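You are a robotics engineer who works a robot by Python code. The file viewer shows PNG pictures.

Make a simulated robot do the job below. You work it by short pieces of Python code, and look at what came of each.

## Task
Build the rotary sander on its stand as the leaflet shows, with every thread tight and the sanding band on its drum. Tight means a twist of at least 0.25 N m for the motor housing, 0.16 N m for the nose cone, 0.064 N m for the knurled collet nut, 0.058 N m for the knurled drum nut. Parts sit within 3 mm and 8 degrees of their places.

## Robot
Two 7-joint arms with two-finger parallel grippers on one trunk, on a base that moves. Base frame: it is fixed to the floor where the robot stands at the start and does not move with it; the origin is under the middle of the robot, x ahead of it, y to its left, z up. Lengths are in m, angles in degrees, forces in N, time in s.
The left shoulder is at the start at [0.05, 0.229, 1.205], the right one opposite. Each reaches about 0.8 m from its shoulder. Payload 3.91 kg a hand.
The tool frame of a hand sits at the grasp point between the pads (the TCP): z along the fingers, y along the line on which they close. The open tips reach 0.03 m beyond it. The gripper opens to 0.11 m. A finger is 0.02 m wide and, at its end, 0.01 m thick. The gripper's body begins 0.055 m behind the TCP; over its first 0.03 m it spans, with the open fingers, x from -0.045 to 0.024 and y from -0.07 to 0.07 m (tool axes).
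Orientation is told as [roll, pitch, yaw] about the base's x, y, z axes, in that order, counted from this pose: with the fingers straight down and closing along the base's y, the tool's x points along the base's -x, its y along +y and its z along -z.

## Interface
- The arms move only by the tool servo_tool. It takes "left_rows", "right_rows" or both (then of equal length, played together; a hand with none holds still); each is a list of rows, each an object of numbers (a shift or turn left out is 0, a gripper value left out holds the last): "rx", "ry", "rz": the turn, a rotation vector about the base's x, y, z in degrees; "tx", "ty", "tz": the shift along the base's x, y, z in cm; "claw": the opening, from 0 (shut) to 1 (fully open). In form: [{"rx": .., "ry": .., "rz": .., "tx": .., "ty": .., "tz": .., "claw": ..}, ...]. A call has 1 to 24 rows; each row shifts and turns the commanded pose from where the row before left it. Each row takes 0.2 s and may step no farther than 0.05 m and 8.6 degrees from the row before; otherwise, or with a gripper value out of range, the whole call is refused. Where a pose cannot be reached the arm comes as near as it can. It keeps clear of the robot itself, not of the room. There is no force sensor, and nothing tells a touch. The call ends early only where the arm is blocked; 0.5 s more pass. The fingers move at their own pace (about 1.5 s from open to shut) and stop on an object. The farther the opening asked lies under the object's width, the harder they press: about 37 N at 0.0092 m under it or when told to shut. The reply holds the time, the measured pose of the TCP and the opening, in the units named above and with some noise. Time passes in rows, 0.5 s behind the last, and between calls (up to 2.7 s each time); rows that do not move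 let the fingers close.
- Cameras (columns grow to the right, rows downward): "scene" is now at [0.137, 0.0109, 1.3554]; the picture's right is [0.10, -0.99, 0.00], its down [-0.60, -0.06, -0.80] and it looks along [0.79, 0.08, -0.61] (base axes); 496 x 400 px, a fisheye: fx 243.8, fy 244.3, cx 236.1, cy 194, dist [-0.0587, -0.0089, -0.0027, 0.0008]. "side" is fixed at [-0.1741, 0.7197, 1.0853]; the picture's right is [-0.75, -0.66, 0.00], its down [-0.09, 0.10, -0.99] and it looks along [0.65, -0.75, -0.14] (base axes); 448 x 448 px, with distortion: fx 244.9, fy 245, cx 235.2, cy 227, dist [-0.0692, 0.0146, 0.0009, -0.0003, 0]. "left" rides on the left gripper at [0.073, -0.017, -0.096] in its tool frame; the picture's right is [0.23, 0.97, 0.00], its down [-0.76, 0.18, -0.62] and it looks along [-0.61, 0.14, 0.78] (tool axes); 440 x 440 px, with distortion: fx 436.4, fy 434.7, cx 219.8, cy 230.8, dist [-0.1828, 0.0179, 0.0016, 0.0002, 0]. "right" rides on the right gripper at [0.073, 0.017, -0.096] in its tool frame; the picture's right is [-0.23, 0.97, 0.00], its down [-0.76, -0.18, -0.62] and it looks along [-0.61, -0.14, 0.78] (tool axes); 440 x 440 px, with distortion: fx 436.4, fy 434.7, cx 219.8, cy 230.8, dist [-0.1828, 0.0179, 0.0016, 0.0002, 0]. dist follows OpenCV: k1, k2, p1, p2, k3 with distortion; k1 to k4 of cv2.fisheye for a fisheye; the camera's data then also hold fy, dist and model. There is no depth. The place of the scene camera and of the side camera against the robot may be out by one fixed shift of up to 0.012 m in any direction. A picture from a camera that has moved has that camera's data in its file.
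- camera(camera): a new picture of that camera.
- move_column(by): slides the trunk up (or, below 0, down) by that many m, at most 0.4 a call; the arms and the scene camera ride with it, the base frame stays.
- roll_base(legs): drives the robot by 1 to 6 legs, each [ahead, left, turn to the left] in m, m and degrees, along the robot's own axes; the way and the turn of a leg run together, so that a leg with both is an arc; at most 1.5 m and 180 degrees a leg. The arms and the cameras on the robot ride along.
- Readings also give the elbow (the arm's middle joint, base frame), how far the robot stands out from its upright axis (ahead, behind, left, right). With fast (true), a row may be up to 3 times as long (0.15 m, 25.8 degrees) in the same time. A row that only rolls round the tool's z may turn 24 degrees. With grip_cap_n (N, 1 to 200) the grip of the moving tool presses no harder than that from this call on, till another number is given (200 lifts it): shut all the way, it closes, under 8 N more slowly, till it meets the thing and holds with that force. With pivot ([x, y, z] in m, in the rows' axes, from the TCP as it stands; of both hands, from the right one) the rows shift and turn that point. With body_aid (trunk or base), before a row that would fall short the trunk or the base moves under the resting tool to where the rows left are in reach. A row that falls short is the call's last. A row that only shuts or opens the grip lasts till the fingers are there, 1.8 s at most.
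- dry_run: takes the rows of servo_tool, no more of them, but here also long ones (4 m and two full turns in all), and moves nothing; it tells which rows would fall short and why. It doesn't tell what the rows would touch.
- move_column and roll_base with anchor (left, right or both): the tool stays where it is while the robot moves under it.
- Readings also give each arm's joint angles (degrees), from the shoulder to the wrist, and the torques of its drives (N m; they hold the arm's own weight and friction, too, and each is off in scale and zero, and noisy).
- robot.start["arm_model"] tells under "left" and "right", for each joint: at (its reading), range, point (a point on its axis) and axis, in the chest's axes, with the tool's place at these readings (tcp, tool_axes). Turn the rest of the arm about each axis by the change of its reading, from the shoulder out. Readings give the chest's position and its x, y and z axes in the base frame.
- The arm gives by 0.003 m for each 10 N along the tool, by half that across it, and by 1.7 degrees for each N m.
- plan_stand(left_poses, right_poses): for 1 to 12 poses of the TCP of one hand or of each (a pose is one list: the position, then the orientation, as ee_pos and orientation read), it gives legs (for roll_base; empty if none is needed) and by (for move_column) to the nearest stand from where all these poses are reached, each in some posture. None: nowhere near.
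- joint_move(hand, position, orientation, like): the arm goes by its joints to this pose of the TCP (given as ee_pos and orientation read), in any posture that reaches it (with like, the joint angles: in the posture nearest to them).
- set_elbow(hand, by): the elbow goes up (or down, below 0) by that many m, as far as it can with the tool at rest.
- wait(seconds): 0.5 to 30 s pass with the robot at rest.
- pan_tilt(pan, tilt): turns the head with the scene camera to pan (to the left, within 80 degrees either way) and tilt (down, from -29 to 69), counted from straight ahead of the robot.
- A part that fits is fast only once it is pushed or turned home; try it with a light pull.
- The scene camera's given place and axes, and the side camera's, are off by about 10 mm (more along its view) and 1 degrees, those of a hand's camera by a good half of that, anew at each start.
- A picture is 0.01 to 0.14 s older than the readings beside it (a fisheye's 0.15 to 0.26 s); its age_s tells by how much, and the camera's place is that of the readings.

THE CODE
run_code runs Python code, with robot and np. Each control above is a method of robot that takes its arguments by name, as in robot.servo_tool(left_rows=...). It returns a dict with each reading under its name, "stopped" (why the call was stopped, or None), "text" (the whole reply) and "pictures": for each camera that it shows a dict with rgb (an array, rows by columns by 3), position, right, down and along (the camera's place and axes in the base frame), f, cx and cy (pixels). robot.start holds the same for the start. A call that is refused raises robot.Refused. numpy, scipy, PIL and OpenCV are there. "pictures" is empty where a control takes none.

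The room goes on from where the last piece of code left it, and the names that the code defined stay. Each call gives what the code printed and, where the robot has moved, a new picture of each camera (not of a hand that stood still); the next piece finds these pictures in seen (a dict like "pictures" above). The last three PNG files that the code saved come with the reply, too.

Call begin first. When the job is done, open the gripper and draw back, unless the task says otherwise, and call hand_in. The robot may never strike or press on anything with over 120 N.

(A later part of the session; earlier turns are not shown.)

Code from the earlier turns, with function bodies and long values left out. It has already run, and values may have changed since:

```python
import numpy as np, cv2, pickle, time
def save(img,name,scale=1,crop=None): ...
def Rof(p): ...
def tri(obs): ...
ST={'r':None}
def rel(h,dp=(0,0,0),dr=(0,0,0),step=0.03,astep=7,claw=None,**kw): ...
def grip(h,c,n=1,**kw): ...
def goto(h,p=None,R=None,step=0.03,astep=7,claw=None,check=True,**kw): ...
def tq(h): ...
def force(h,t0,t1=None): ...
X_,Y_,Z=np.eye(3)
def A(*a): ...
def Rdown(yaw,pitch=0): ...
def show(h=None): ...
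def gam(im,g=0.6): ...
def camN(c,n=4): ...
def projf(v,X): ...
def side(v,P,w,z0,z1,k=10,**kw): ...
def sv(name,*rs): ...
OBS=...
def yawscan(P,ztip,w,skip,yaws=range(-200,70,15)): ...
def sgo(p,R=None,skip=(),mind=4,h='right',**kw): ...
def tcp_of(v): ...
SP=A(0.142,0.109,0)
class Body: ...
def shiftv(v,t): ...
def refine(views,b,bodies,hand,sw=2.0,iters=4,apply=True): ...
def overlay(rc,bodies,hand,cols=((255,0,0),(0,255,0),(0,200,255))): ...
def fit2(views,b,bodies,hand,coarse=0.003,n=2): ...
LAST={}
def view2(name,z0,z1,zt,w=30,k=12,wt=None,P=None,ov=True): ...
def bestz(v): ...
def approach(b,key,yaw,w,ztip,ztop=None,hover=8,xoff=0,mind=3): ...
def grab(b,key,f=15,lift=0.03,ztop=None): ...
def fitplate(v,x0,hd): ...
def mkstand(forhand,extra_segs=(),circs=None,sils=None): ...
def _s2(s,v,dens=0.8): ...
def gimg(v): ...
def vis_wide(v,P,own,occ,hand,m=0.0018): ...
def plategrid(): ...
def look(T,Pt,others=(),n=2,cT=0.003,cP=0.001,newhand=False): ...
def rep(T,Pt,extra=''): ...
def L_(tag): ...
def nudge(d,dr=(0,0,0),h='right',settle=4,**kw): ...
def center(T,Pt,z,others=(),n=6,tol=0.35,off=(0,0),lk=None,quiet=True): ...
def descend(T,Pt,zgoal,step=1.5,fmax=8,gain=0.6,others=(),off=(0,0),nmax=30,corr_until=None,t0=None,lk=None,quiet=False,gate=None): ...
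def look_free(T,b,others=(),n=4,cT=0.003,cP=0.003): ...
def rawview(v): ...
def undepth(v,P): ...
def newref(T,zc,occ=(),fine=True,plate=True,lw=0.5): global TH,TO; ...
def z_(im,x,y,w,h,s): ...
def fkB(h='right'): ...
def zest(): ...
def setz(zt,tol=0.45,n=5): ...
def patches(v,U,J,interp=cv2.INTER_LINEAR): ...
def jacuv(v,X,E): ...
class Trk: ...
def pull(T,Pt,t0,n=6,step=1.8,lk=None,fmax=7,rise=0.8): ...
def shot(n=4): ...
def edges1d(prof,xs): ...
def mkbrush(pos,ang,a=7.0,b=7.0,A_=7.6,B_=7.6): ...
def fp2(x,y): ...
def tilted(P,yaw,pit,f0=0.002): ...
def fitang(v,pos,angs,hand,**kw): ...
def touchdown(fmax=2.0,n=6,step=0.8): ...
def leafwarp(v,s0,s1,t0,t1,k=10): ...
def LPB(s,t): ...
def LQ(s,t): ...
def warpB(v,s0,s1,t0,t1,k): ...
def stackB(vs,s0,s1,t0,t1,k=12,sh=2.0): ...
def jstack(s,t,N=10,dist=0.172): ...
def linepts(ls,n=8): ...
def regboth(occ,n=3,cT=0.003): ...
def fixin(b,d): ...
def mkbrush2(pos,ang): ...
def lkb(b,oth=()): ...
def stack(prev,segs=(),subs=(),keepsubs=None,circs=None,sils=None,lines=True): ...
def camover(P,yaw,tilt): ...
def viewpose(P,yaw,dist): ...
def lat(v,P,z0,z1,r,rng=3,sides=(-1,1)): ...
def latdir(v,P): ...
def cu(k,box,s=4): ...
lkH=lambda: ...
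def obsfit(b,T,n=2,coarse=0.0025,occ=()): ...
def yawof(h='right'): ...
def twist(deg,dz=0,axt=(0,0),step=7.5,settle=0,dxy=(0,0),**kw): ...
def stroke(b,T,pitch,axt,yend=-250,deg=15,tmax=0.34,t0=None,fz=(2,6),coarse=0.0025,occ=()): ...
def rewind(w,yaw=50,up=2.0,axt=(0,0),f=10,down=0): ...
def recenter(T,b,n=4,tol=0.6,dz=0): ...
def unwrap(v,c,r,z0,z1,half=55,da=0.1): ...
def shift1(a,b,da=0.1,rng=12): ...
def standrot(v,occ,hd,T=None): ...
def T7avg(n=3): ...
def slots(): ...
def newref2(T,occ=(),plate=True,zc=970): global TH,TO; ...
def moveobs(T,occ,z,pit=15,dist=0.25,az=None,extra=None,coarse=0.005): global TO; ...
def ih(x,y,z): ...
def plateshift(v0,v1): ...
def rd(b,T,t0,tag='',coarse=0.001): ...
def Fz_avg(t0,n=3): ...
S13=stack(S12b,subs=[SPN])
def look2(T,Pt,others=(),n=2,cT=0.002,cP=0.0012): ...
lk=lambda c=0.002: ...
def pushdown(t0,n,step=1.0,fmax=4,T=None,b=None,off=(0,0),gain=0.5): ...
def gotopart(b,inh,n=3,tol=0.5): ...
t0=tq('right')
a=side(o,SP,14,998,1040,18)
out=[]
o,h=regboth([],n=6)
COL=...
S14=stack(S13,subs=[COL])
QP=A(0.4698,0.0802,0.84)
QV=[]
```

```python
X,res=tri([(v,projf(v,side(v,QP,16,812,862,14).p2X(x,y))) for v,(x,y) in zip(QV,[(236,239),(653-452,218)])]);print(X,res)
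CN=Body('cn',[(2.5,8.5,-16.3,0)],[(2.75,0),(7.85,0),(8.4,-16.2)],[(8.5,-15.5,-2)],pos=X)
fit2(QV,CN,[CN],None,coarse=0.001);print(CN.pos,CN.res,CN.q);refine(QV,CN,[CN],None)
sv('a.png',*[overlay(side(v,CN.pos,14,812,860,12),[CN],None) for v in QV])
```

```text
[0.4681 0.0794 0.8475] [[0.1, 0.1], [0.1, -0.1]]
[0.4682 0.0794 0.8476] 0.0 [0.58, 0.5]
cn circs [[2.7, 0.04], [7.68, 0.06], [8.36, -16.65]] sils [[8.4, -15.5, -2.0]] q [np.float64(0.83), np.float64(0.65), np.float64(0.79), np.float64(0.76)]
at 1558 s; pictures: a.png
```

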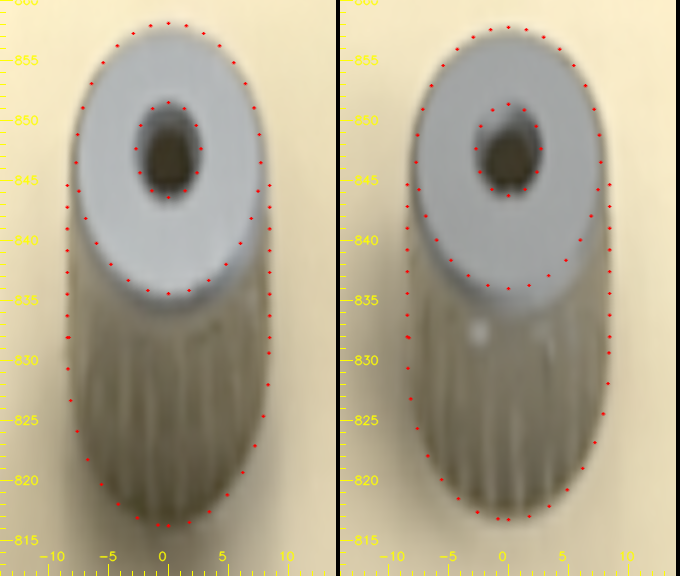

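```python
CN.circs=np.array([(2.7,0),(7.75,0),(8.4,-16.9)]);CN.segs=[(2.5,8.5,-17,0)];CN.sils=np.array([(8.48,-16,-2)]);CN.pos=A(0.469,0.0802,0.8457)
OBS['cnut']=[(0.469,0.0802,0.0085,0.846)]
sgo(A(0.469,0.08,0.915),Rdown(-80),step=0.03)
h=approach(CN,'cnut',-80,26,834.7,hover=8);print(zest())
grab(CN,'cnut',f=20,lift=0.055)
```

```text
hover [  1.5   0.5 -38.9] 0.52
low [-0.6  0.1 -1.6] 0.44
low [ 0.4 -0.2 -0.7] 0.45
low [ 0.8 -0.2 -0.6] 0.47
865.6799033803292
width 0.0162
in tool [-0.47  0.11 19.72] 0.6
width 0.0161
at 1568 s; pictures: scene, right, side, pk.png
```

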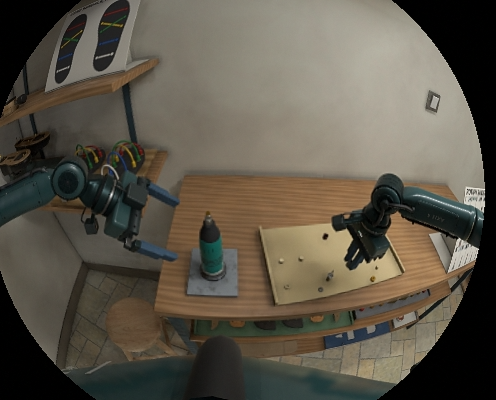

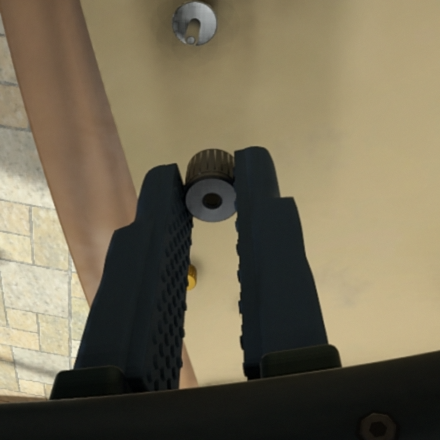

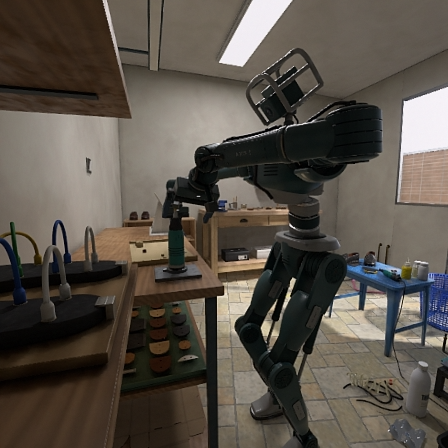

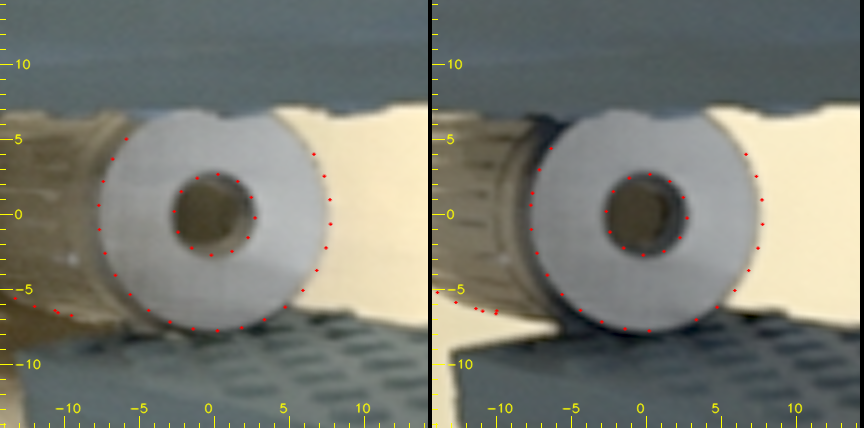

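```python
goto('right',A(0.36,0.10,1.06),Rdown(-20),step=0.03)
goto('right',A(0.22,0.105,1.09),Rdown(30),step=0.03)
goto('right',A(SP[0],SP[1],1.09),Rdown(50),step=0.02);nudge(-Z*0.01)
look(S14,CN,n=5,cT=0.004,cP=0.0015);rep(S14,CN)
refine([LAST['h'],LAST['o']],CN,LAST['bodies'],LAST['hd'],iters=2)
look(S14,CN,n=5,cT=0.002,cP=0.001,newhand=True);rep(S14,CN);p,R=tcp_of(LAST['h']);print('in tool',np.round(R.T@(CN.pos-p)*1000,2))
view2('a.png',1015,1062,CN.pos[2]*1000-6,w=16,k=16,wt=16)
```

```text
d=(-0.04,-3.07) z=1060.43 res=0.24 q=[0.41, 0.85] reg=0.85,1.0 sl=(-0.2,0.4,-0.3) 
cn circs [[2.92, -0.18], [7.64, -0.34], [8.47, -16.76]] sils [[8.58, -16.0, -2.0]] q [np.float64(0.73), np.float64(0.69), np.float64(0.78), np.float64(0.58)]
d=(-0.13,-2.94) z=1060.39 res=0.07 q=[0.6, 0.86] reg=0.85,1.0 sl=(-0.3,0.5,-0.5) 
in tool [-1.04 -0.09 20.21]
at 1575 s; pictures: scene, right, side, a.png
```

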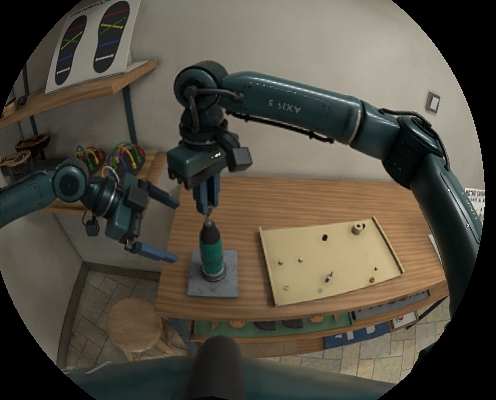

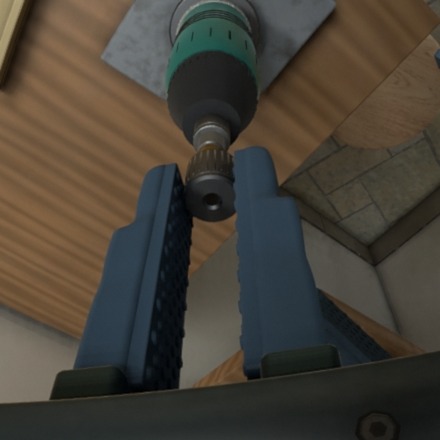

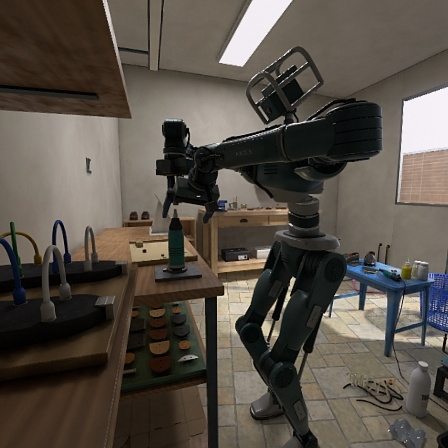

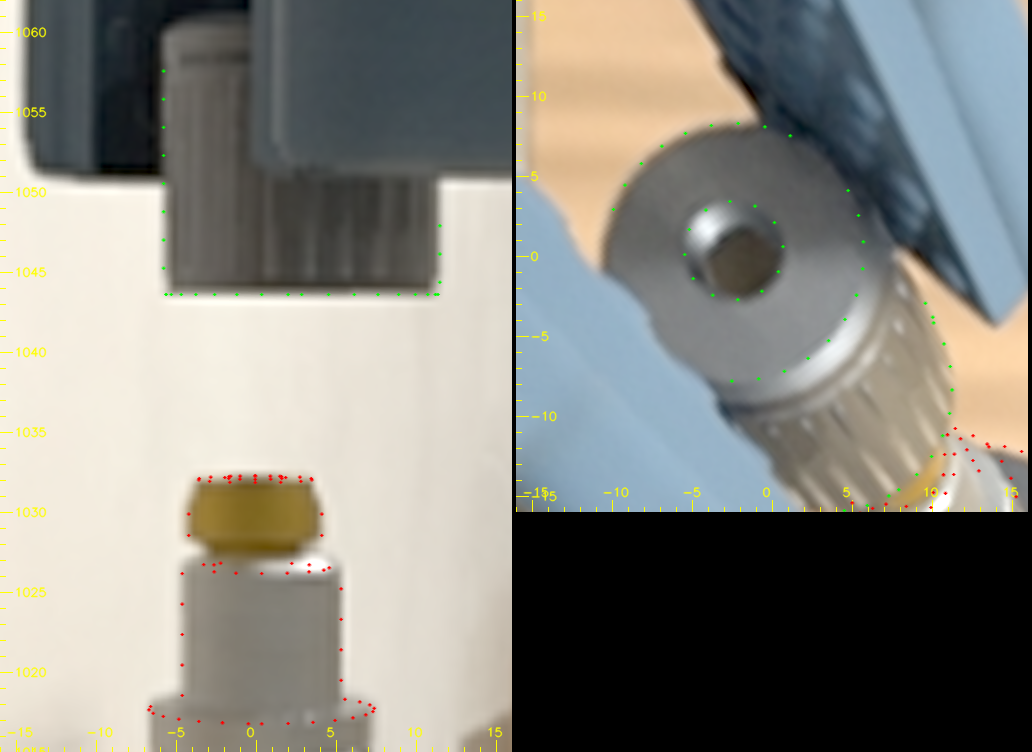

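```python
off=(-0.2,-0.35)
center(S14,CN,1052,off=off,tol=0.5)
descend(S14,CN,1034,step=1.2,fmax=3.5,off=off,gate=(1042,1052,0.65),nmax=40);t0=LAST['t0']
view2('a.png',1000,1050,CN.pos[2]*1000-6,w=16,k=16,wt=16)
```

```text
d=(+0.11,-0.53) z=1052.43 res=0.1 q=[0.6, 0.78] reg=0.89,0.99 sl=(0.1,-0.2,0.5) centred in 5
d=(+0.09,-0.49) z=1050.94 res=0.11 q=[0.57, 0.74] reg=0.87,0.99 sl=(0.1,-0.1,0.3) F=[-0. -0. -0.] lag=0.0
d=(+0.13,-0.48) z=1049.82 res=0.07 q=[0.56, 0.72] reg=0.86,0.98 sl=(0.2,-0.3,0.5) F=[-0.8  0.1  0.2] lag=0.1
d=(+0.13,-0.46) z=1048.71 res=0.06 q=[0.58, 0.64] reg=0.85,0.97 sl=(0.1,-0.1,0.2) F=[-0.8  0.6  0.2] lag=0.2
d=(+0.18,-0.40) z=1047.62 res=0.0 q=[0.57, 0.69] reg=0.85,0.96 sl=(0.0,-0.1,0.1) F=[-0.6  0.7  0.4] lag=0.3
d=(+0.28,+0.63) z=1046.52 res=0.04 q=[0.57, 0.69] reg=0.86,0.95 sl=(0.1,-0.3,0.4) F=[0.5 0.3 0.1] lag=0.3
d=(+0.17,-0.39) z=1046.50 res=0.0 q=[0.54, 0.68] reg=0.84,0.96 sl=(0.2,-0.3,0.4) F=[-0.5  0.4  0.2] lag=0.3
d=(-0.00,-1.31) z=1045.08 res=0.04 q=[0.54, 0.58] reg=0.84,0.97 sl=(-0.0,-0.0,-0.1) F=[-0.1  0.6  0.2] lag=0.0
d=(-0.63,-0.30) z=1044.95 res=0.08 q=[0.56, 0.61] reg=0.85,0.98 sl=(0.2,-0.4,0.3) F=[-0.9  0.8  0.3] lag=0.0
d=(-0.79,-0.37) z=1043.80 res=0.02 q=[0.57, 0.74] reg=0.84,0.99 sl=(-0.0,0.0,-0.1) F=[-0.1  0.5  0.4] lag=0.1
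d=(-0.96,-0.40) z=1042.73 res=0.01 q=[0.57, 0.72] reg=0.83,0.99 sl=(0.1,-0.1,0.1) F=[-0.2  0.1  0.3] lag=0.2
d=(-0.91,-0.38) z=1042.77 res=0.02 q=[0.57, 0.74] reg=0.83,0.99 sl=(0.1,-0.2,0.2) F=[0.5 0.3 0.3] lag=0.2
d=(+0.29,-0.18) z=1043.75 res=0.05 q=[0.57, 0.74] reg=0.83,0.98 sl=(0.1,-0.2,0.1) F=[0.6 0.2 0.5] lag=1.2
d=(-0.76,-0.30) z=1042.61 res=0.04 q=[0.57, 0.75] reg=0.83,0.99 sl=(0.0,-0.1,-0.0) F=[-0.7  0.8  0.3] lag=1.1
d=(-0.32,-0.16) z=1041.15 res=0.14 q=[0.59, 0.77] reg=0.84,0.99 sl=(0.1,-0.2,-0.0) F=[0.6 0.4 0.1] lag=0.7
d=(+0.86,-0.06) z=1039.53 res=0.14 q=[0.59, 0.74] reg=0.83,0.97 sl=(0.1,-0.3,0.1) F=[-0.1  0.8  0.2] lag=0.2
d=(+0.76,-0.05) z=1038.26 res=0.18 q=[0.61, 0.71] reg=0.79,0.96 sl=(-0.1,0.0,-0.5) F=[-0.5  0.9 -0.3] lag=0.2
d=(-0.76,-0.11) z=1038.26 res=0.1 q=[0.57, 0.77] reg=0.83,0.96 sl=(0.0,-0.2,-0.0) F=[-0.2  1.1  2.4] lag=1.3
d=(+0.05,-0.17) z=1038.20 res=0.09 q=[0.59, 0.72] reg=0.81,0.94 sl=(-0.1,0.1,-0.4) F=[-0.4  1.1  4. ] lag=2.3
contact
at 1601 s; pictures: scene, right, side, a.png
```

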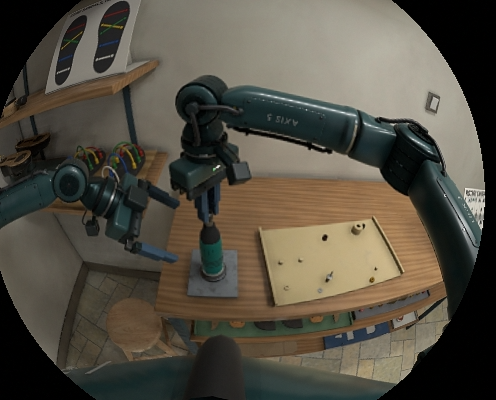

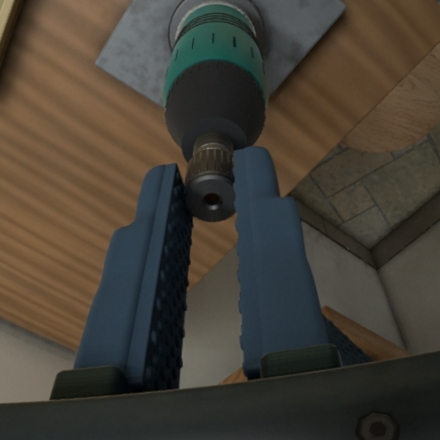

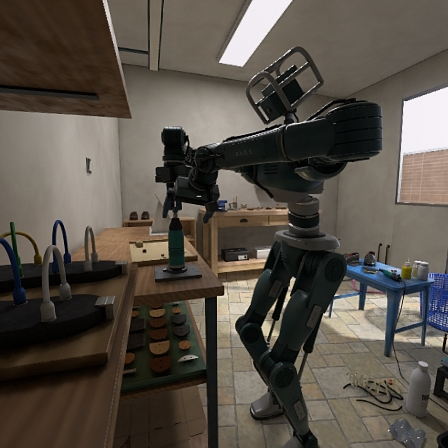

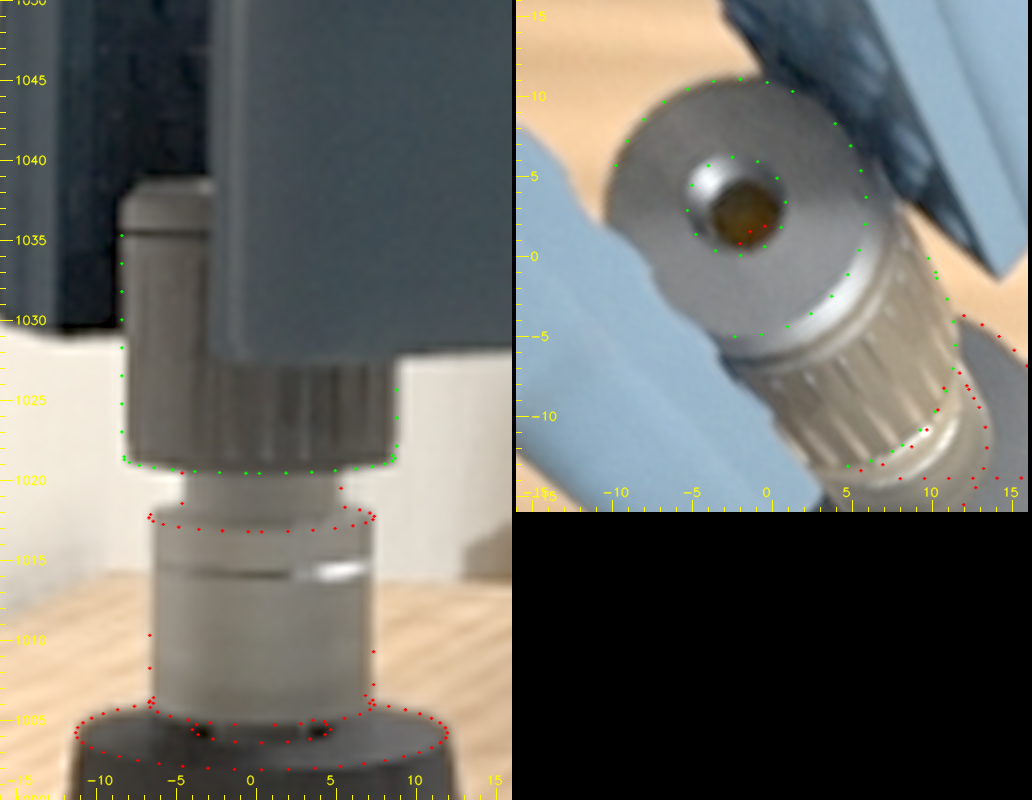

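```python
moveobs(S14,[CN],1020,pit=3,dist=0.235)
CN.ax=A(-0.1,-0.3,0)/1000
print(obsfit(CN,S14,coarse=0.001))
print(stroke(CN,S14,0.0,(-0.9,0),t0=t0,fz=(2,5),tmax=0.27,yend=-140,coarse=0.001));show('right')
sv('a.png',overlay(side(LAST['o'],SP,16,1000,1045,16),[S14,CN],LAST['hd']))
```

```text
(array([0.71, 2.  , 0.41]), 0.24, 0.54)
732
(np.float64(1038.3272983663992), np.float64(0.12421183354424482), 0.74, (array([ 0.01,  0.  , -0.01]), 732, np.float64(1.0)))
yaw 34.8 z=1038.31 lat=0.51 q=0.77 reg=0.98 [-0.1 -0. ] T7=0.22 F=[-1.   1.5  4. ] tcp=[  -2.5    1.5 1058.9]
yaw 19.9 z=1038.24 lat=0.47 q=0.79 reg=0.99 [ 0.  -0.1] T7=0.22 F=[0.3 1.4 2.3] tcp=[  -2.3    1.6 1058.9]
yaw 4.9 z=1038.16 lat=0.55 q=0.67 reg=0.97 [-0.  0.] T7=0.19 F=[-0.9  1.   4.6] tcp=[  -2.8    1.1 1058.8]
yaw -9.9 z=1038.09 lat=1.02 q=0.65 reg=0.96 [0.  0.1] T7=0.21 F=[0.7 1.3 4.6] tcp=[  -3.1    0.  1057.6]
yaw -25.0 z=1038.06 lat=1.01 q=0.75 reg=0.96 [ 0.  -0.1] T7=0.21 F=[1.4 0.1 4.8] tcp=[  -3.     0.2 1057.5]
yaw -40.3 z=1037.96 lat=0.78 q=0.73 reg=0.96 [0.  0.1] T7=0.21 F=[-1.6  1.5  6.8] tcp=[  -2.7    0.2 1057.4]
yaw -55.1 z=1037.96 lat=0.69 q=0.74 reg=0.96 [ 0.  -0.1] T7=0.20 F=[-0.1  1.7  4.8] tcp=[  -3.2    0.2 1057.4]
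yaw -69.8 z=1037.89 lat=0.67 q=0.66 reg=0.97 [-0.  0.] T7=0.20 F=[0.4 0.5 5. ] tcp=[  -3.6    0.3 1056.6]
yaw -85.1 z=1037.83 lat=0.46 q=0.68 reg=0.98 [ 0.  -0.1] T7=0.21 F=[-0.7  1.1  4.6] tcp=[  -3.7    0.1 1056.6]
yaw -100.1 z=1037.79 lat=0.50 q=0.69 reg=0.98 [-0.  0.] T7=0.21 F=[-0.2  2.   5.2] tcp=[  -3.8    0.4 1056.5]
yaw -115.2 z=1037.78 lat=0.14 q=0.78 reg=0.97 [ 0.1 -0. ] T7=0.21 F=[-1.   0.7  3.2] tcp=[  -1.9    0.4 1057.7]
yaw -130.3 z=1037.76 lat=-0.21 q=0.76 reg=0.98 [-0.1  0. ] T7=0.19 F=[ 0.1 -0.6  2.8] tcp=[  -2.3    1.7 1058.4]
end
right [ 139.7  110.7 1058.4] [   0.     0.2 -130.3] w 0.0157 q [ 94   7 -88  84 -87  92  27] el [0.43 0.02 1.24]
at 1612 s; pictures: scene, right, left, side, a.png
```

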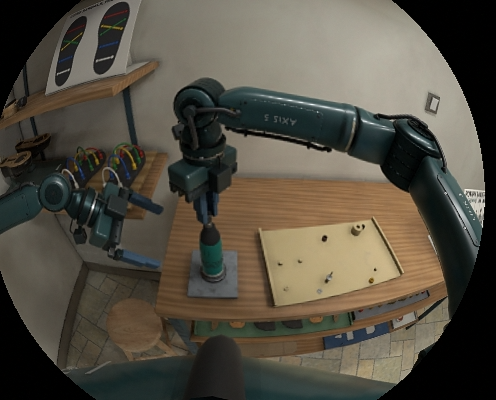

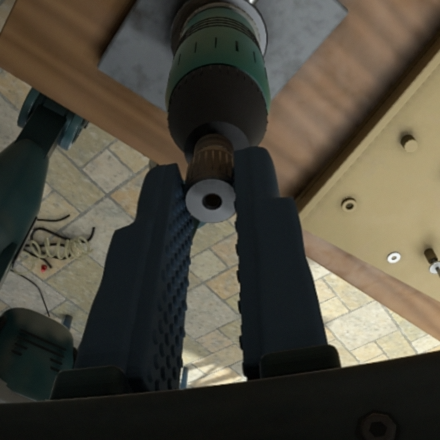

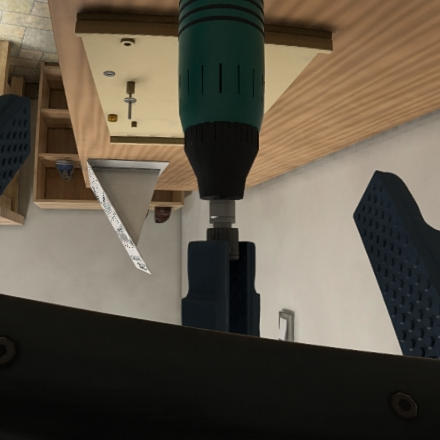

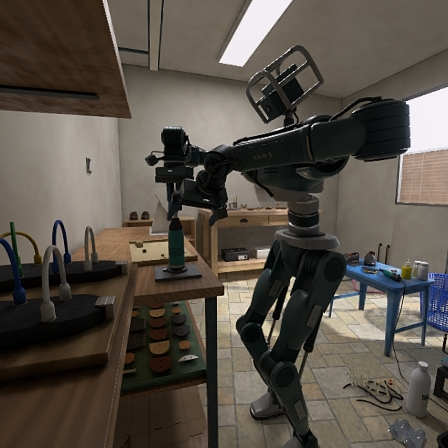

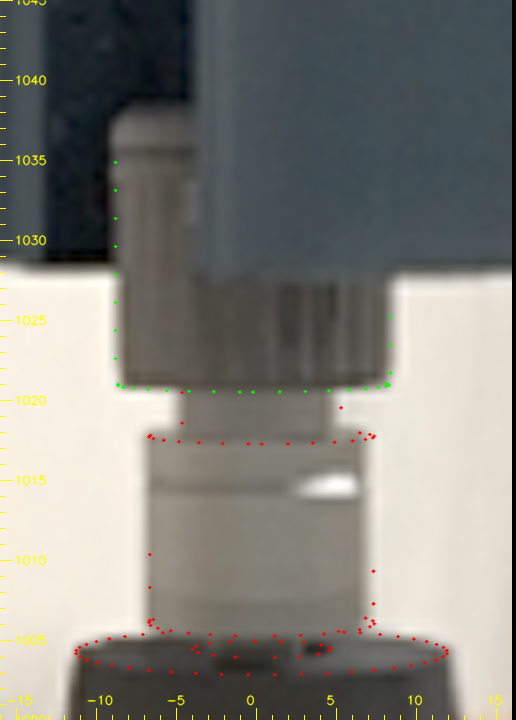

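```python
print(stroke(CN,S14,1.25,(-0.6,0),t0=t0,fz=(2,5),tmax=0.27,yend=-256,coarse=0.001))
rewind(28,50,up=2.0,axt=(-0.6,0));CN.inhand=ih(-0.4,0,20.0);recenter(S14,CN)
sv('a.png',overlay(side(LAST['o'],SP,16,1000,1045,16),[S14,CN],LAST['hd']))
```

```text
yaw -145.2 z=1037.73 lat=-0.27 q=0.78 reg=0.97 [-0.   0.1] T7=0.17 F=[-0.3  1.1  4. ] tcp=[  -2.3    1.6 1058.4]
yaw -160.2 z=1037.65 lat=-0.39 q=0.8 reg=0.95 [-0.2 -0. ] T7=0.20 F=[ 1.9 -1.8  2.4] tcp=[  -2.2    2.1 1058.3]
yaw -175.1 z=1037.64 lat=-0.77 q=0.72 reg=0.95 [0.2 0. ] T7=0.16 F=[ 0.9 -1.1  3.2] tcp=[  -2.6    1.8 1057.7]
yaw -190.2 z=1037.61 lat=-0.48 q=0.69 reg=0.96 [-0. -0.] T7=0.17 F=[-0.2 -0.5  2.9] tcp=[  -2.4    1.5 1057.6]
yaw -205.1 z=1037.63 lat=-0.74 q=0.67 reg=0.94 [-0. -0.] T7=0.17 F=[-0.8 -0.5  2.7] tcp=[  -1.3    2.8 1058. ]
yaw -220.2 z=1037.60 lat=-0.64 q=0.77 reg=0.94 [ 0. -0.] T7=0.23 F=[-1.3 -0.   2.6] tcp=[  -1.     2.8 1058. ]
yaw -235.3 z=1037.57 lat=-0.42 q=0.71 reg=0.97 [-0.   0.1] T7=0.16 F=[-0.1 -0.5  3.2] tcp=[  -0.8    2.6 1057.9]
yaw -250.4 z=1037.51 lat=0.01 q=0.67 reg=0.97 [-0. -0.] T7=0.20 F=[-0.4 -0.4  2.7] tcp=[  -0.8    1.7 1058. ]
end
recenter [ 0.64  0.61 -1.52] [0.5, 0.73] 0.12 0.8 1037.58
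recenter [-0.51  0.85  0.36] [0.51, 0.7] 0.04 0.79 1037.51
recenter [ 0.51 -1.09  0.15] [0.5, 0.7] 0.05 0.84 1037.56
recenter [-0.6  -0.23 -0.56] [0.52, 0.73] 0.0 0.8 1037.53
at 1631 s; pictures: scene, right, side, a.png
```

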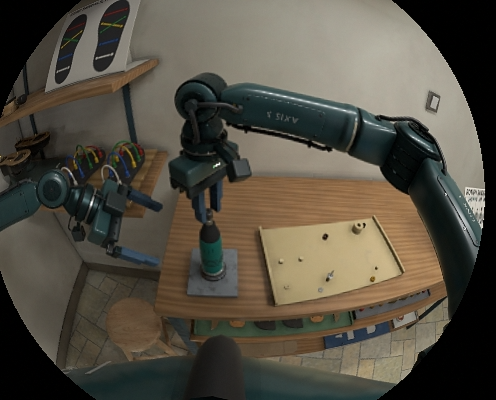

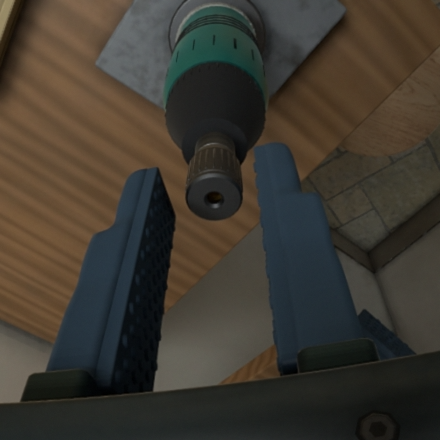

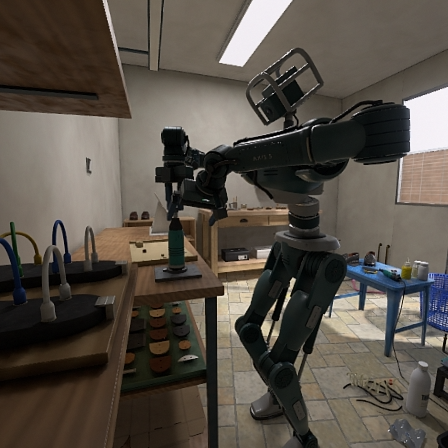

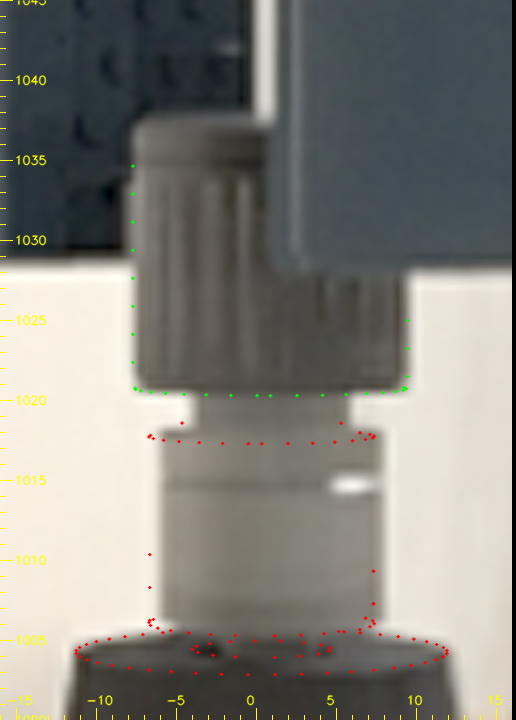

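```python
t0=tq('right');grip('right',0.0,grip_cap_n=20);print(ST['r']['right_gripper_width'],np.round(-force('right',t0),1))
nudge(-Z*0.002,settle=1)
print(stroke(CN,S14,1.0,(-0.4,0),t0=t0,fz=(3.5,6.5),tmax=0.27,coarse=0.001,yend=-256));show('right')
sv('a.png',overlay(side(LAST['o'],SP,16,1000,1045,16),[S14,CN],LAST['hd']))
```

```text
0.0165 [-0.8 -0.2  0.1  0.  -0.2 -0. ]
yaw 35.1 z=1037.47 lat=-0.13 q=0.77 reg=0.96 [-0.1  0.4] T7=0.19 F=[-0.7  0.6  5.1] tcp=[  -1.7    1.9 1058.2]
yaw 20.4 z=1037.48 lat=-0.36 q=0.75 reg=0.96 [-0.  -0.1] T7=0.19 F=[-0.8 -0.6  3.7] tcp=[  -0.8    3.4 1057.4]
yaw 5.3 z=1037.40 lat=-0.40 q=0.65 reg=0.97 [0.1 0. ] T7=0.18 F=[ 0.2 -0.7  4.2] tcp=[  -1.1    3.1 1057.4]
yaw -9.5 z=1037.34 lat=-0.14 q=0.67 reg=0.97 [-0.1  0.1] T7=0.16 F=[-0.9  0.6  4.5] tcp=[  -0.8    2.8 1057. ]
yaw -24.7 z=1037.24 lat=0.03 q=0.76 reg=0.96 [-0.1 -0.3] T7=0.21 F=[-2.2  1.   4.1] tcp=[  -0.3    2.5 1056.9]
yaw -39.3 z=1037.29 lat=0.31 q=0.75 reg=0.98 [0.1 0.2] T7=0.19 F=[-0.3 -0.3  4.8] tcp=[  -0.5    2.4 1056.9]
yaw -54.9 z=1037.26 lat=0.18 q=0.74 reg=0.98 [ 0. -0.] T7=0.20 F=[-0.6  0.1  3.1] tcp=[  -0.6    2.6 1056.8]
yaw -69.7 z=1037.14 lat=0.15 q=0.7 reg=0.98 [0. 0.] T7=0.23 F=[-1.5  0.4  4.2] tcp=[  -2.     1.8 1057.7]
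yaw -84.4 z=1037.14 lat=0.15 q=0.69 reg=0.98 [-0.  0.] T7=0.21 F=[-1.2  0.3  4. ] tcp=[  -0.7    1.8 1056.9]
yaw -99.8 z=1037.13 lat=-0.46 q=0.67 reg=0.97 [-0.  -0.1] T7=0.17 F=[-0.9 -0.6  2.7] tcp=[  -1.5    1.3 1057.1]
yaw -114.6 z=1037.09 lat=-0.29 q=0.66 reg=0.98 [ 0. -0.] T7=0.14 F=[-1.9 -0.   3.2] tcp=[  -0.9    1.2 1057. ]
yaw -129.7 z=1037.11 lat=-0.31 q=0.69 reg=0.97 [-0. -0.] T7=0.18 F=[ 0.2 -1.   2.6] tcp=[  -1.     1.3 1057. ]
yaw -144.7 z=1036.99 lat=-0.24 q=0.73 reg=0.97 [0.  0.1] T7=0.18 F=[-1.1  0.2  5. ] tcp=[  -1.5    1.  1056.9]
yaw -159.6 z=1036.88 lat=0.53 q=0.73 reg=0.97 [ 0.1 -0. ] T7=0.21 F=[-2.3  0.6  5.2] tcp=[  -0.4    1.3 1057.7]
yaw -174.7 z=1036.85 lat=-0.20 q=0.76 reg=0.96 [-0.1  0.1] T7=0.19 F=[-1.7  0.3  6.4] tcp=[  -0.3    2.  1057.6]
yaw -189.6 z=1036.81 lat=-0.17 q=0.7 reg=0.97 [ 0.1 -0. ] T7=0.15 F=[ 0.8 -1.9  4.8] tcp=[  -1.8    2.7 1056.3]
yaw -204.8 z=1036.81 lat=-0.29 q=0.76 reg=0.96 [-0.1 -0. ] T7=0.20 F=[-1.6 -0.3  4.1] tcp=[  -1.6    2.6 1056.4]
yaw -219.7 z=1036.82 lat=-0.68 q=0.75 reg=0.94 [0.  0.1] T7=0.17 F=[ 0.4 -0.6  4.5] tcp=[  -1.6    3.1 1056.3]
yaw -234.7 z=1036.76 lat=-0.81 q=0.76 reg=0.94 [ 0. -0.] T7=0.18 F=[ 0.3 -1.5  4.6] tcp=[  -0.6    3.8 1057.6]
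yaw -249.6 z=1036.69 lat=0.03 q=0.7 reg=0.97 [ 0. -0.] T7=0.18 F=[ 1.1 -1.9  4.6] tcp=[  -0.7    2.7 1056.3]
end
right [ 141.3  111.7 1056.3] [ -0.1   0.  110.4] w 0.0165 q [ 96   7 -92  84 -84  90 146] el [0.43 0.02 1.24]
at 1648 s; pictures: scene, right, side, a.png
```

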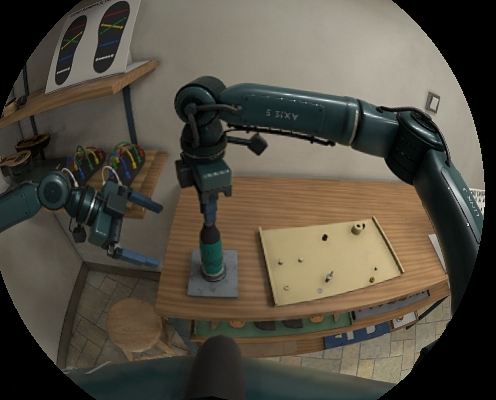

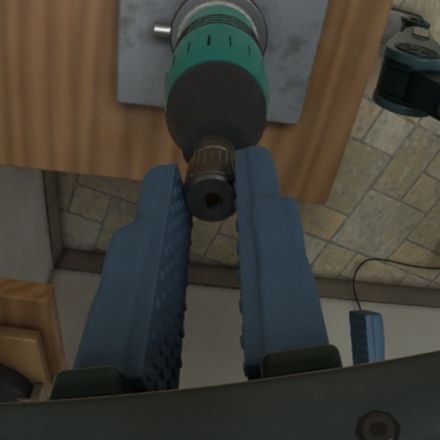

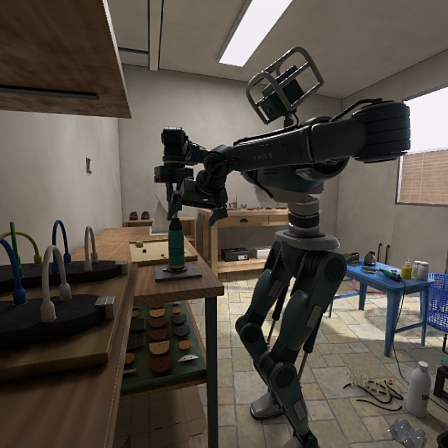

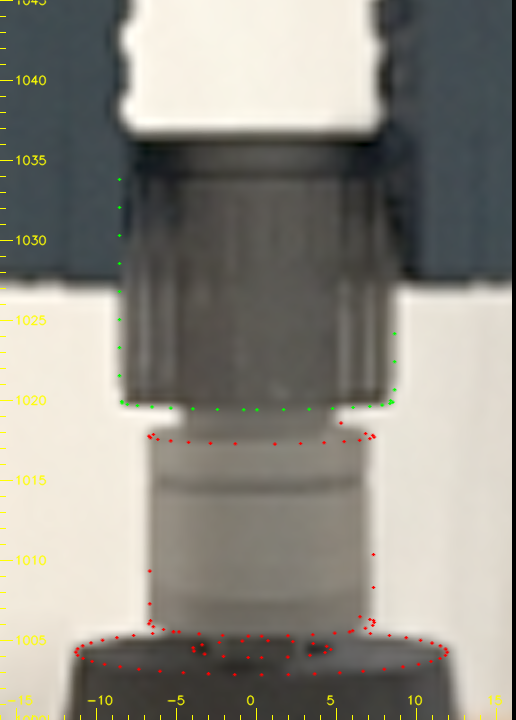

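```python
rewind(28,50,up=2.5,axt=(-0.4,0));recenter(S14,CN)
t0=tq('right');grip('right',0.0,grip_cap_n=20);print(ST['r']['right_gripper_width'],np.round(-force('right',t0),1))
nudge(-Z*0.002,settle=1)
print(stroke(CN,S14,1.0,(-0.4,0),t0=t0,fz=(3,6),tmax=0.26,coarse=0.001,yend=-170,deg=7.5));show('right')
sv('a.png',overlay(side(LAST['o'],SP,16,1000,1045,16),[S14,CN],LAST['hd']))
```

```text
recenter [-1.14 -0.6  -0.17] [0.49, 0.69] 0.04 0.8 1036.72
recenter [-0.04 -0.66  0.84] [0.49, 0.66] 0.14 0.81 1036.77
recenter [-0.07 -0.65  0.  ] [0.5, 0.69] 0.01 0.81 1036.69
recenter [-0.36  0.67 -0.68] [0.5, 0.68] 0.03 0.76 1036.72
0.0164 [ 0.3  0.2  0.2 -0.   0.1 -0. ]
yaw 42.7 z=1036.60 lat=0.78 q=0.73 reg=0.95 [0.  0.1] T7=0.21 F=[1.6 0.4 3.6] tcp=[  -1.9    0.4 1055.5]
yaw 35.2 z=1036.57 lat=0.78 q=0.76 reg=0.96 [-0.1  0.1] T7=0.17 F=[0.6 0.8 3.3] tcp=[  -1.9    0.4 1055.5]
yaw 27.7 z=1036.59 lat=1.03 q=0.8 reg=0.94 [ 0.  -0.2] T7=0.19 F=[-0.2  2.2  3.7] tcp=[  -2.5    0.1 1057.4]
yaw 20.3 z=1036.54 lat=0.63 q=0.76 reg=0.97 [-0.   0.1] T7=0.21 F=[2.7 0.6 3.5] tcp=[  -2.8    1.  1057.5]
yaw 12.6 z=1036.52 lat=1.01 q=0.77 reg=0.97 [-0.1 -0. ] T7=0.18 F=[2.4 0.3 3.5] tcp=[  -2.4    0.8 1057.4]
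yaw 5.3 z=1036.46 lat=0.99 q=0.71 reg=0.95 [-0.  -0.1] T7=0.18 F=[3.2 0.8 2.1] tcp=[  -3.     0.4 1057.4]
yaw -2.7 z=1036.38 lat=1.01 q=0.69 reg=0.95 [0.1 0. ] T7=0.22 F=[0.  1.1 2.6] tcp=[  -2.7    0.5 1057.4]
yaw -10.1 z=1036.37 lat=1.01 q=0.71 reg=0.97 [-0.1  0.2] T7=0.21 F=[2.8 0.7 4.3] tcp=[  -3.2    0.6 1057.4]
yaw -17.4 z=1036.36 lat=1.06 q=0.64 reg=0.97 [0.1 0. ] T7=0.21 F=[0.3 1.2 4.7] tcp=[  -3.     0.5 1057.3]
yaw -25.3 z=1036.33 lat=0.80 q=0.73 reg=0.97 [ 0. -0.] T7=0.21 F=[0.3 1.8 4.3] tcp=[  -2.9    0.8 1057.3]
yaw -32.7 z=1036.28 lat=0.99 q=0.68 reg=0.97 [-0. -0.] T7=0.19 F=[0.9 1.  4.1] tcp=[  -3.     0.5 1057.3]
yaw -40.1 z=1036.26 lat=0.95 q=0.72 reg=0.97 [-0.  0.] T7=0.12 F=[ 1.9 -0.1  4.1] tcp=[  -3.     0.7 1057.2]
yaw -47.4 z=1036.25 lat=0.79 q=0.69 reg=0.97 [ 0. -0.] T7=0.17 F=[0.3 1.6 4. ] tcp=[  -3.1    0.7 1057.2]
yaw -55.0 z=1036.22 lat=0.80 q=0.73 reg=0.97 [-0. -0.] T7=0.21 F=[0.4 1.5 4.3] tcp=[  -3.2    0.7 1057.2]
yaw -62.4 z=1036.23 lat=0.77 q=0.68 reg=0.96 [ 0.1 -0.1] T7=0.22 F=[1.9 0.6 3. ] tcp=[  -3.2    1.  1057.2]
yaw -70.0 z=1036.24 lat=0.69 q=0.61 reg=0.97 [-0.1  0.1] T7=0.19 F=[0.9 0.9 4.9] tcp=[  -3.7    0.9 1058. ]
yaw -77.3 z=1036.19 lat=1.18 q=0.71 reg=0.96 [0.1 0. ] T7=0.21 F=[-0.2  1.6  4.2] tcp=[  -2.5   -0.4 1056.1]
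yaw -84.9 z=1036.22 lat=0.50 q=0.68 reg=0.98 [-0.   0.1] T7=0.20 F=[-0.3  0.7  4.4] tcp=[  -2.5   -0.1 1056.1]
yaw -92.3 z=1036.20 lat=0.61 q=0.69 reg=0.98 [ 0.1 -0. ] T7=0.20 F=[-0.1  1.   5.2] tcp=[  -2.6   -0.  1056. ]
yaw -100.0 z=1036.22 lat=0.60 q=0.64 reg=0.98 [-0.1  0. ] T7=0.22 F=[-0.1  0.4  4. ] tcp=[  -2.3    1.4 1055.4]
yaw -107.7 z=1036.17 lat=0.20 q=0.68 reg=0.98 [ 0. -0.] T7=0.19 F=[ 1.7 -1.   4.8] tcp=[  -2.2    1.5 1055.4]
yaw -114.8 z=1036.16 lat=0.61 q=0.67 reg=0.98 [ 0. -0.] T7=0.19 F=[ 1.7 -1.   3.9] tcp=[  -2.4    0.5 1056.4]
yaw -122.4 z=1036.04 lat=0.78 q=0.59 reg=0.96 [-0.1  0. ] T7=0.15 F=[0.1 0.6 3.3] tcp=[  -2.8    0.3 1056.4]
yaw -130.1 z=1036.08 lat=0.92 q=0.6 reg=0.96 [ 0.  -0.2] T7=0.20 F=[-0.   1.3  2.4] tcp=[  -2.8    0.3 1056.4]
yaw -137.6 z=1035.99 lat=0.80 q=0.64 reg=0.97 [-0.   0.1] T7=0.20 F=[ 1.6 -0.9  4.2] tcp=[  -2.8    0.5 1056.3]
yaw -144.9 z=1036.01 lat=0.74 q=0.68 reg=0.97 [0. 0.] T7=0.20 F=[0.6 0.8 4.3] tcp=[  -2.9    0.5 1056.3]
yaw -152.7 z=1036.07 lat=0.84 q=0.7 reg=0.97 [0.1 0. ] T7=0.18 F=[ 1.3 -0.2  4. ] tcp=[  -2.1    0.7 1056.3]
yaw -160.1 z=1035.99 lat=0.89 q=0.7 reg=0.97 [-0.1 -0.1] T7=0.19 F=[0.7 0.3 2.2] tcp=[  -2.4    0.5 1056.3]
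yaw -167.4 z=1035.92 lat=0.24 q=0.66 reg=0.97 [-0.   0.1] T7=0.19 F=[ 2.6 -2.   4. ] tcp=[  -2.9    1.4 1056.6]
end
right [ 139.1  110.4 1056.6] [  -0.2    0.3 -167.4] w 0.0164 q [ 94   7 -89  84 -86  92  64] el [0.43 0.02 1.24]
at 1679 s; pictures: scene, right, side, a.png
```

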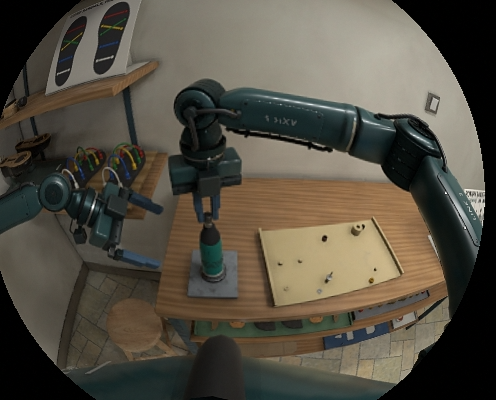

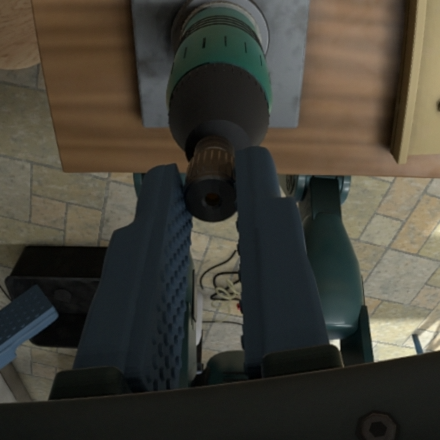

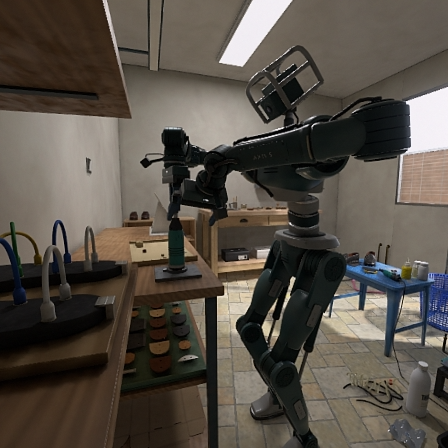

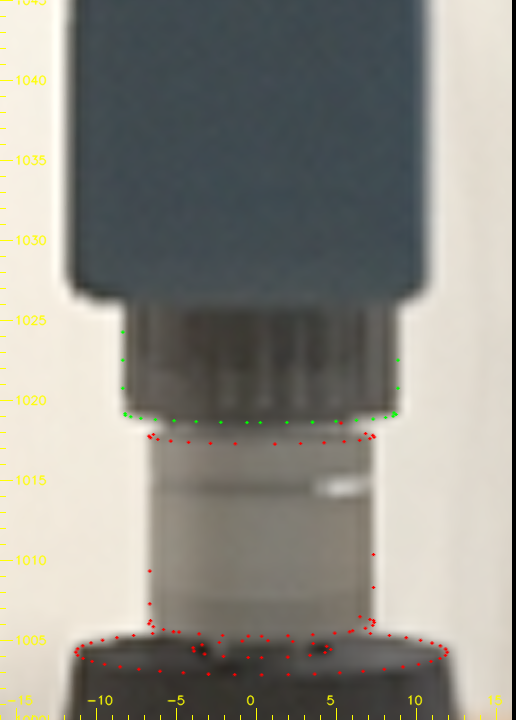

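```python
print(stroke(CN,S14,1.0,(-0.4,0),t0=t0,fz=(3,6),tmax=0.26,coarse=0.001,yend=-256,deg=10))
rewind(28,50,up=2.5,axt=(-0.4,0));recenter(S14,CN)
t0=tq('right');grip('right',0.0,grip_cap_n=20);print(ST['r']['right_gripper_width'],np.round(-force('right',t0),1))
nudge(-Z*0.002,settle=1)
print(stroke(CN,S14,1.0,(-0.4,0),t0=t0,fz=(3,6),tmax=0.26,coarse=0.001,yend=-256,deg=10));show('right')
sv('a.png',overlay(side(LAST['o'],SP,16,1000,1045,16),[S14,CN],LAST['hd']))
```

```text
yaw -177.7 z=1036.01 lat=0.16 q=0.66 reg=0.98 [ 0.  -0.1] T7=0.20 F=[-0.2  0.2  3.6] tcp=[  -2.7    1.3 1056.6]
yaw -187.6 z=1035.93 lat=0.23 q=0.61 reg=0.98 [-0.1  0. ] T7=0.21 F=[-0.5  0.5  3.7] tcp=[  -2.4    1.2 1056.5]
yaw -197.3 z=1035.92 lat=0.86 q=0.55 reg=0.96 [ 0.2 -0.1] T7=0.20 F=[-0.9 -0.   2.7] tcp=[  -3.     1.7 1055. ]
yaw -207.5 z=1035.88 lat=1.27 q=0.58 reg=0.96 [-0.1  0. ] T7=0.18 F=[-1.   0.7  4.2] tcp=[  -1.1    0.3 1056.2]
yaw -217.6 z=1035.89 lat=1.62 q=0.56 reg=0.95 [-0.   0.1] T7=0.20 F=[-0.2  0.2  4.6] tcp=[  -1.3    0.2 1056.2]
yaw -227.8 z=1035.79 lat=1.43 q=0.54 reg=0.94 [-0.  0.] T7=0.18 F=[-0.2  0.5  4.3] tcp=[  -1.5    0.2 1056.2]
yaw -237.4 z=1035.73 lat=1.36 q=0.57 reg=0.96 [ 0. -0.] T7=0.21 F=[-0.1  0.8  4.4] tcp=[  -1.3   -0.8 1056.5]
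yaw -247.6 z=1035.72 lat=1.24 q=0.5 reg=0.96 [ 0. -0.] T7=0.21 F=[-0.2  0.4  4.2] tcp=[  -1.5   -0.7 1056.5]
end
recenter [ 0.19  2.09 -0.81] [0.53, 0.59] 0.05 0.77 1035.99
recenter [ 0.17 -0.61  0.86] [0.53, 0.55] 0.04 0.82 1035.92
recenter [ 0.07 -0.63  0.61] [0.53, 0.55] 0.01 0.82 1035.96
recenter [ 0.11 -0.11 -0.62] [0.51, 0.6] 0.03 0.81 1035.93
0.0159 [-1.1  0.2 -0.2 -0.  -0.2 -0. ]
yaw 40.3 z=1035.73 lat=0.68 q=0.47 reg=0.96 [-0.   0.2] T7=0.19 F=[-0.4  0.4  3.1] tcp=[  -1.2    0.2 1055.9]
yaw 30.2 z=1035.67 lat=1.44 q=0.45 reg=0.96 [-0. -0.] T7=0.19 F=[ 1.2 -1.3  3.1] tcp=[  -1.5    1.6 1056.3]
yaw 20.2 z=1035.59 lat=1.15 q=0.53 reg=0.97 [-0.   0.1] T7=0.18 F=[0.8 0.3 3.1] tcp=[  -1.2    2.6 1055.7]
yaw 10.0 z=1035.38 lat=1.29 q=0.54 reg=0.96 [-0.  -0.1] T7=0.18 F=[-1.9  1.1  1.5] tcp=[  -0.3    0.8 1055.6]
yaw 0.2 z=1035.48 lat=1.15 q=0.5 reg=0.97 [-0.   0.1] T7=0.20 F=[-1.1  0.6  3.3] tcp=[  -0.2    1.1 1055.6]
yaw -9.7 z=1035.64 lat=0.94 q=0.54 reg=0.97 [0.  0.1] T7=0.21 F=[0.4 0.5 3.2] tcp=[  -0.4    1.3 1055.6]
yaw -19.7 z=1035.08 lat=0.82 q=0.46 reg=0.98 [ 0.  -0.1] T7=0.21 F=[-1.3  0.8  3.6] tcp=[  -2.5    1.5 1056.7]
yaw -29.8 z=1034.93 lat=0.65 q=0.52 reg=0.98 [0.1 0. ] T7=0.20 F=[-1.3  0.4  3.3] tcp=[  -1.7    2.1 1055.8]
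yaw -39.9 z=1035.44 lat=0.47 q=0.58 reg=0.98 [ 0.  -0.1] T7=0.22 F=[-1.2  0.1  2.4] tcp=[  -1.     2.  1055.6]
yaw -49.8 z=1035.40 lat=0.47 q=0.54 reg=0.99 [-0. -0.] T7=0.21 F=[-1.3  1.   1.7] tcp=[  -1.1    1.7 1055.5]
yaw -59.5 z=1035.33 lat=0.48 q=0.54 reg=0.98 [0. 0.] T7=0.20 F=[-1.6  1.   2. ] tcp=[  -1.1    1.6 1055.5]
yaw -70.1 z=1035.06 lat=0.54 q=0.55 reg=0.98 [-0.   0.1] T7=0.12 F=[ 0.7 -0.7  3.4] tcp=[  -2.5    1.  1055.8]
yaw -79.7 z=1035.33 lat=0.44 q=0.55 reg=0.98 [ 0.1 -0. ] T7=0.19 F=[-1.7  0.5  4.1] tcp=[  -0.9    1.1 1056.4]
yaw -89.9 z=1034.93 lat=-0.23 q=0.5 reg=0.98 [-0. -0.] T7=0.12 F=[-1.6  0.9  4.1] tcp=[  -1.7    1.5 1055.7]
yaw -100.0 z=1035.27 lat=0.03 q=0.56 reg=0.99 [-0. -0.] T7=0.19 F=[-1.4  0.2  2.4] tcp=[  -1.2    1.8 1055.3]
yaw -109.8 z=1035.27 lat=0.14 q=0.59 reg=0.99 [ 0. -0.] T7=0.21 F=[0.2 0.6 2.3] tcp=[  -1.3    1.7 1055.2]
yaw -119.9 z=1035.04 lat=0.17 q=0.56 reg=0.98 [0.  0.1] T7=0.20 F=[-1.2 -0.   3.8] tcp=[  -1.4    1.3 1055.2]
yaw -129.9 z=1035.21 lat=-0.27 q=0.58 reg=0.98 [-0.  0.] T7=0.20 F=[ 1.  -1.1  4. ] tcp=[  -1.6    2.5 1055.1]
yaw -139.7 z=1035.14 lat=0.13 q=0.53 reg=0.98 [ 0. -0.] T7=0.24 F=[-1.5  0.9  4.3] tcp=[  -1.6    1.9 1055.1]
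yaw -149.9 z=1035.02 lat=-0.02 q=0.58 reg=0.97 [-0.   0.1] T7=0.13 F=[-0.1 -1.6  5.8] tcp=[  -1.    -0.  1055.1]
yaw -159.7 z=1035.16 lat=-0.52 q=0.57 reg=0.96 [-0.1 -0.2] T7=0.20 F=[-2.   0.8  3.7] tcp=[  -1.     0.5 1055.1]
yaw -169.9 z=1035.36 lat=-0.40 q=0.74 reg=0.97 [0.  0.1] T7=0.20 F=[ 0.3 -1.5  3.7] tcp=[  -1.7    1.2 1054.2]
yaw -179.7 z=1035.21 lat=-0.07 q=0.53 reg=0.97 [-0.  0.] T7=0.12 F=[ 0.7 -1.5  4.3] tcp=[  -1.7    1.3 1054.2]
yaw -189.9 z=1035.35 lat=0.03 q=0.71 reg=0.98 [0. 0.] T7=0.21 F=[-1.   0.2  3.9] tcp=[  -1.9    0.7 1054.2]
yaw -199.9 z=1035.30 lat=-0.40 q=0.7 reg=0.97 [-0.  0.] T7=0.20 F=[ 1.2 -1.3  3.4] tcp=[  -1.5    1.4 1055.9]
yaw -209.8 z=1035.32 lat=-0.39 q=0.73 reg=0.97 [0.1 0. ] T7=0.19 F=[-1.3 -1.   4.2] tcp=[  -0.9    1.7 1055.1]
yaw -219.9 z=1035.13 lat=-0.17 q=0.53 reg=0.96 [-0.   0.1] T7=0.21 F=[-1.7  0.5  5.4] tcp=[  -1.1    1.2 1055. ]
yaw -229.9 z=1035.41 lat=-0.27 q=0.72 reg=0.98 [ 0.  -0.2] T7=0.21 F=[-1.8 -0.1  3.8] tcp=[  -1.     1.2 1055.1]
yaw -239.7 z=1035.42 lat=0.02 q=0.67 reg=0.98 [-0.  0.] T7=0.22 F=[ 0.3 -0.1  6.8] tcp=[  -0.9    1.7 1055.1]
yaw -249.9 z=1035.31 lat=0.14 q=0.6 reg=0.98 [0.  0.1] T7=0.19 F=[-0.4 -0.5  3.4] tcp=[  -2.4    1.1 1055.9]
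end
right [ 139.6  110.1 1055.9] [ -0.2   0.2 110.1] w 0.0159 q [ 94   7 -90  84 -86  91 147] el [0.43 0.02 1.23]
at 1723 s; pictures: scene, right, side, a.png
```

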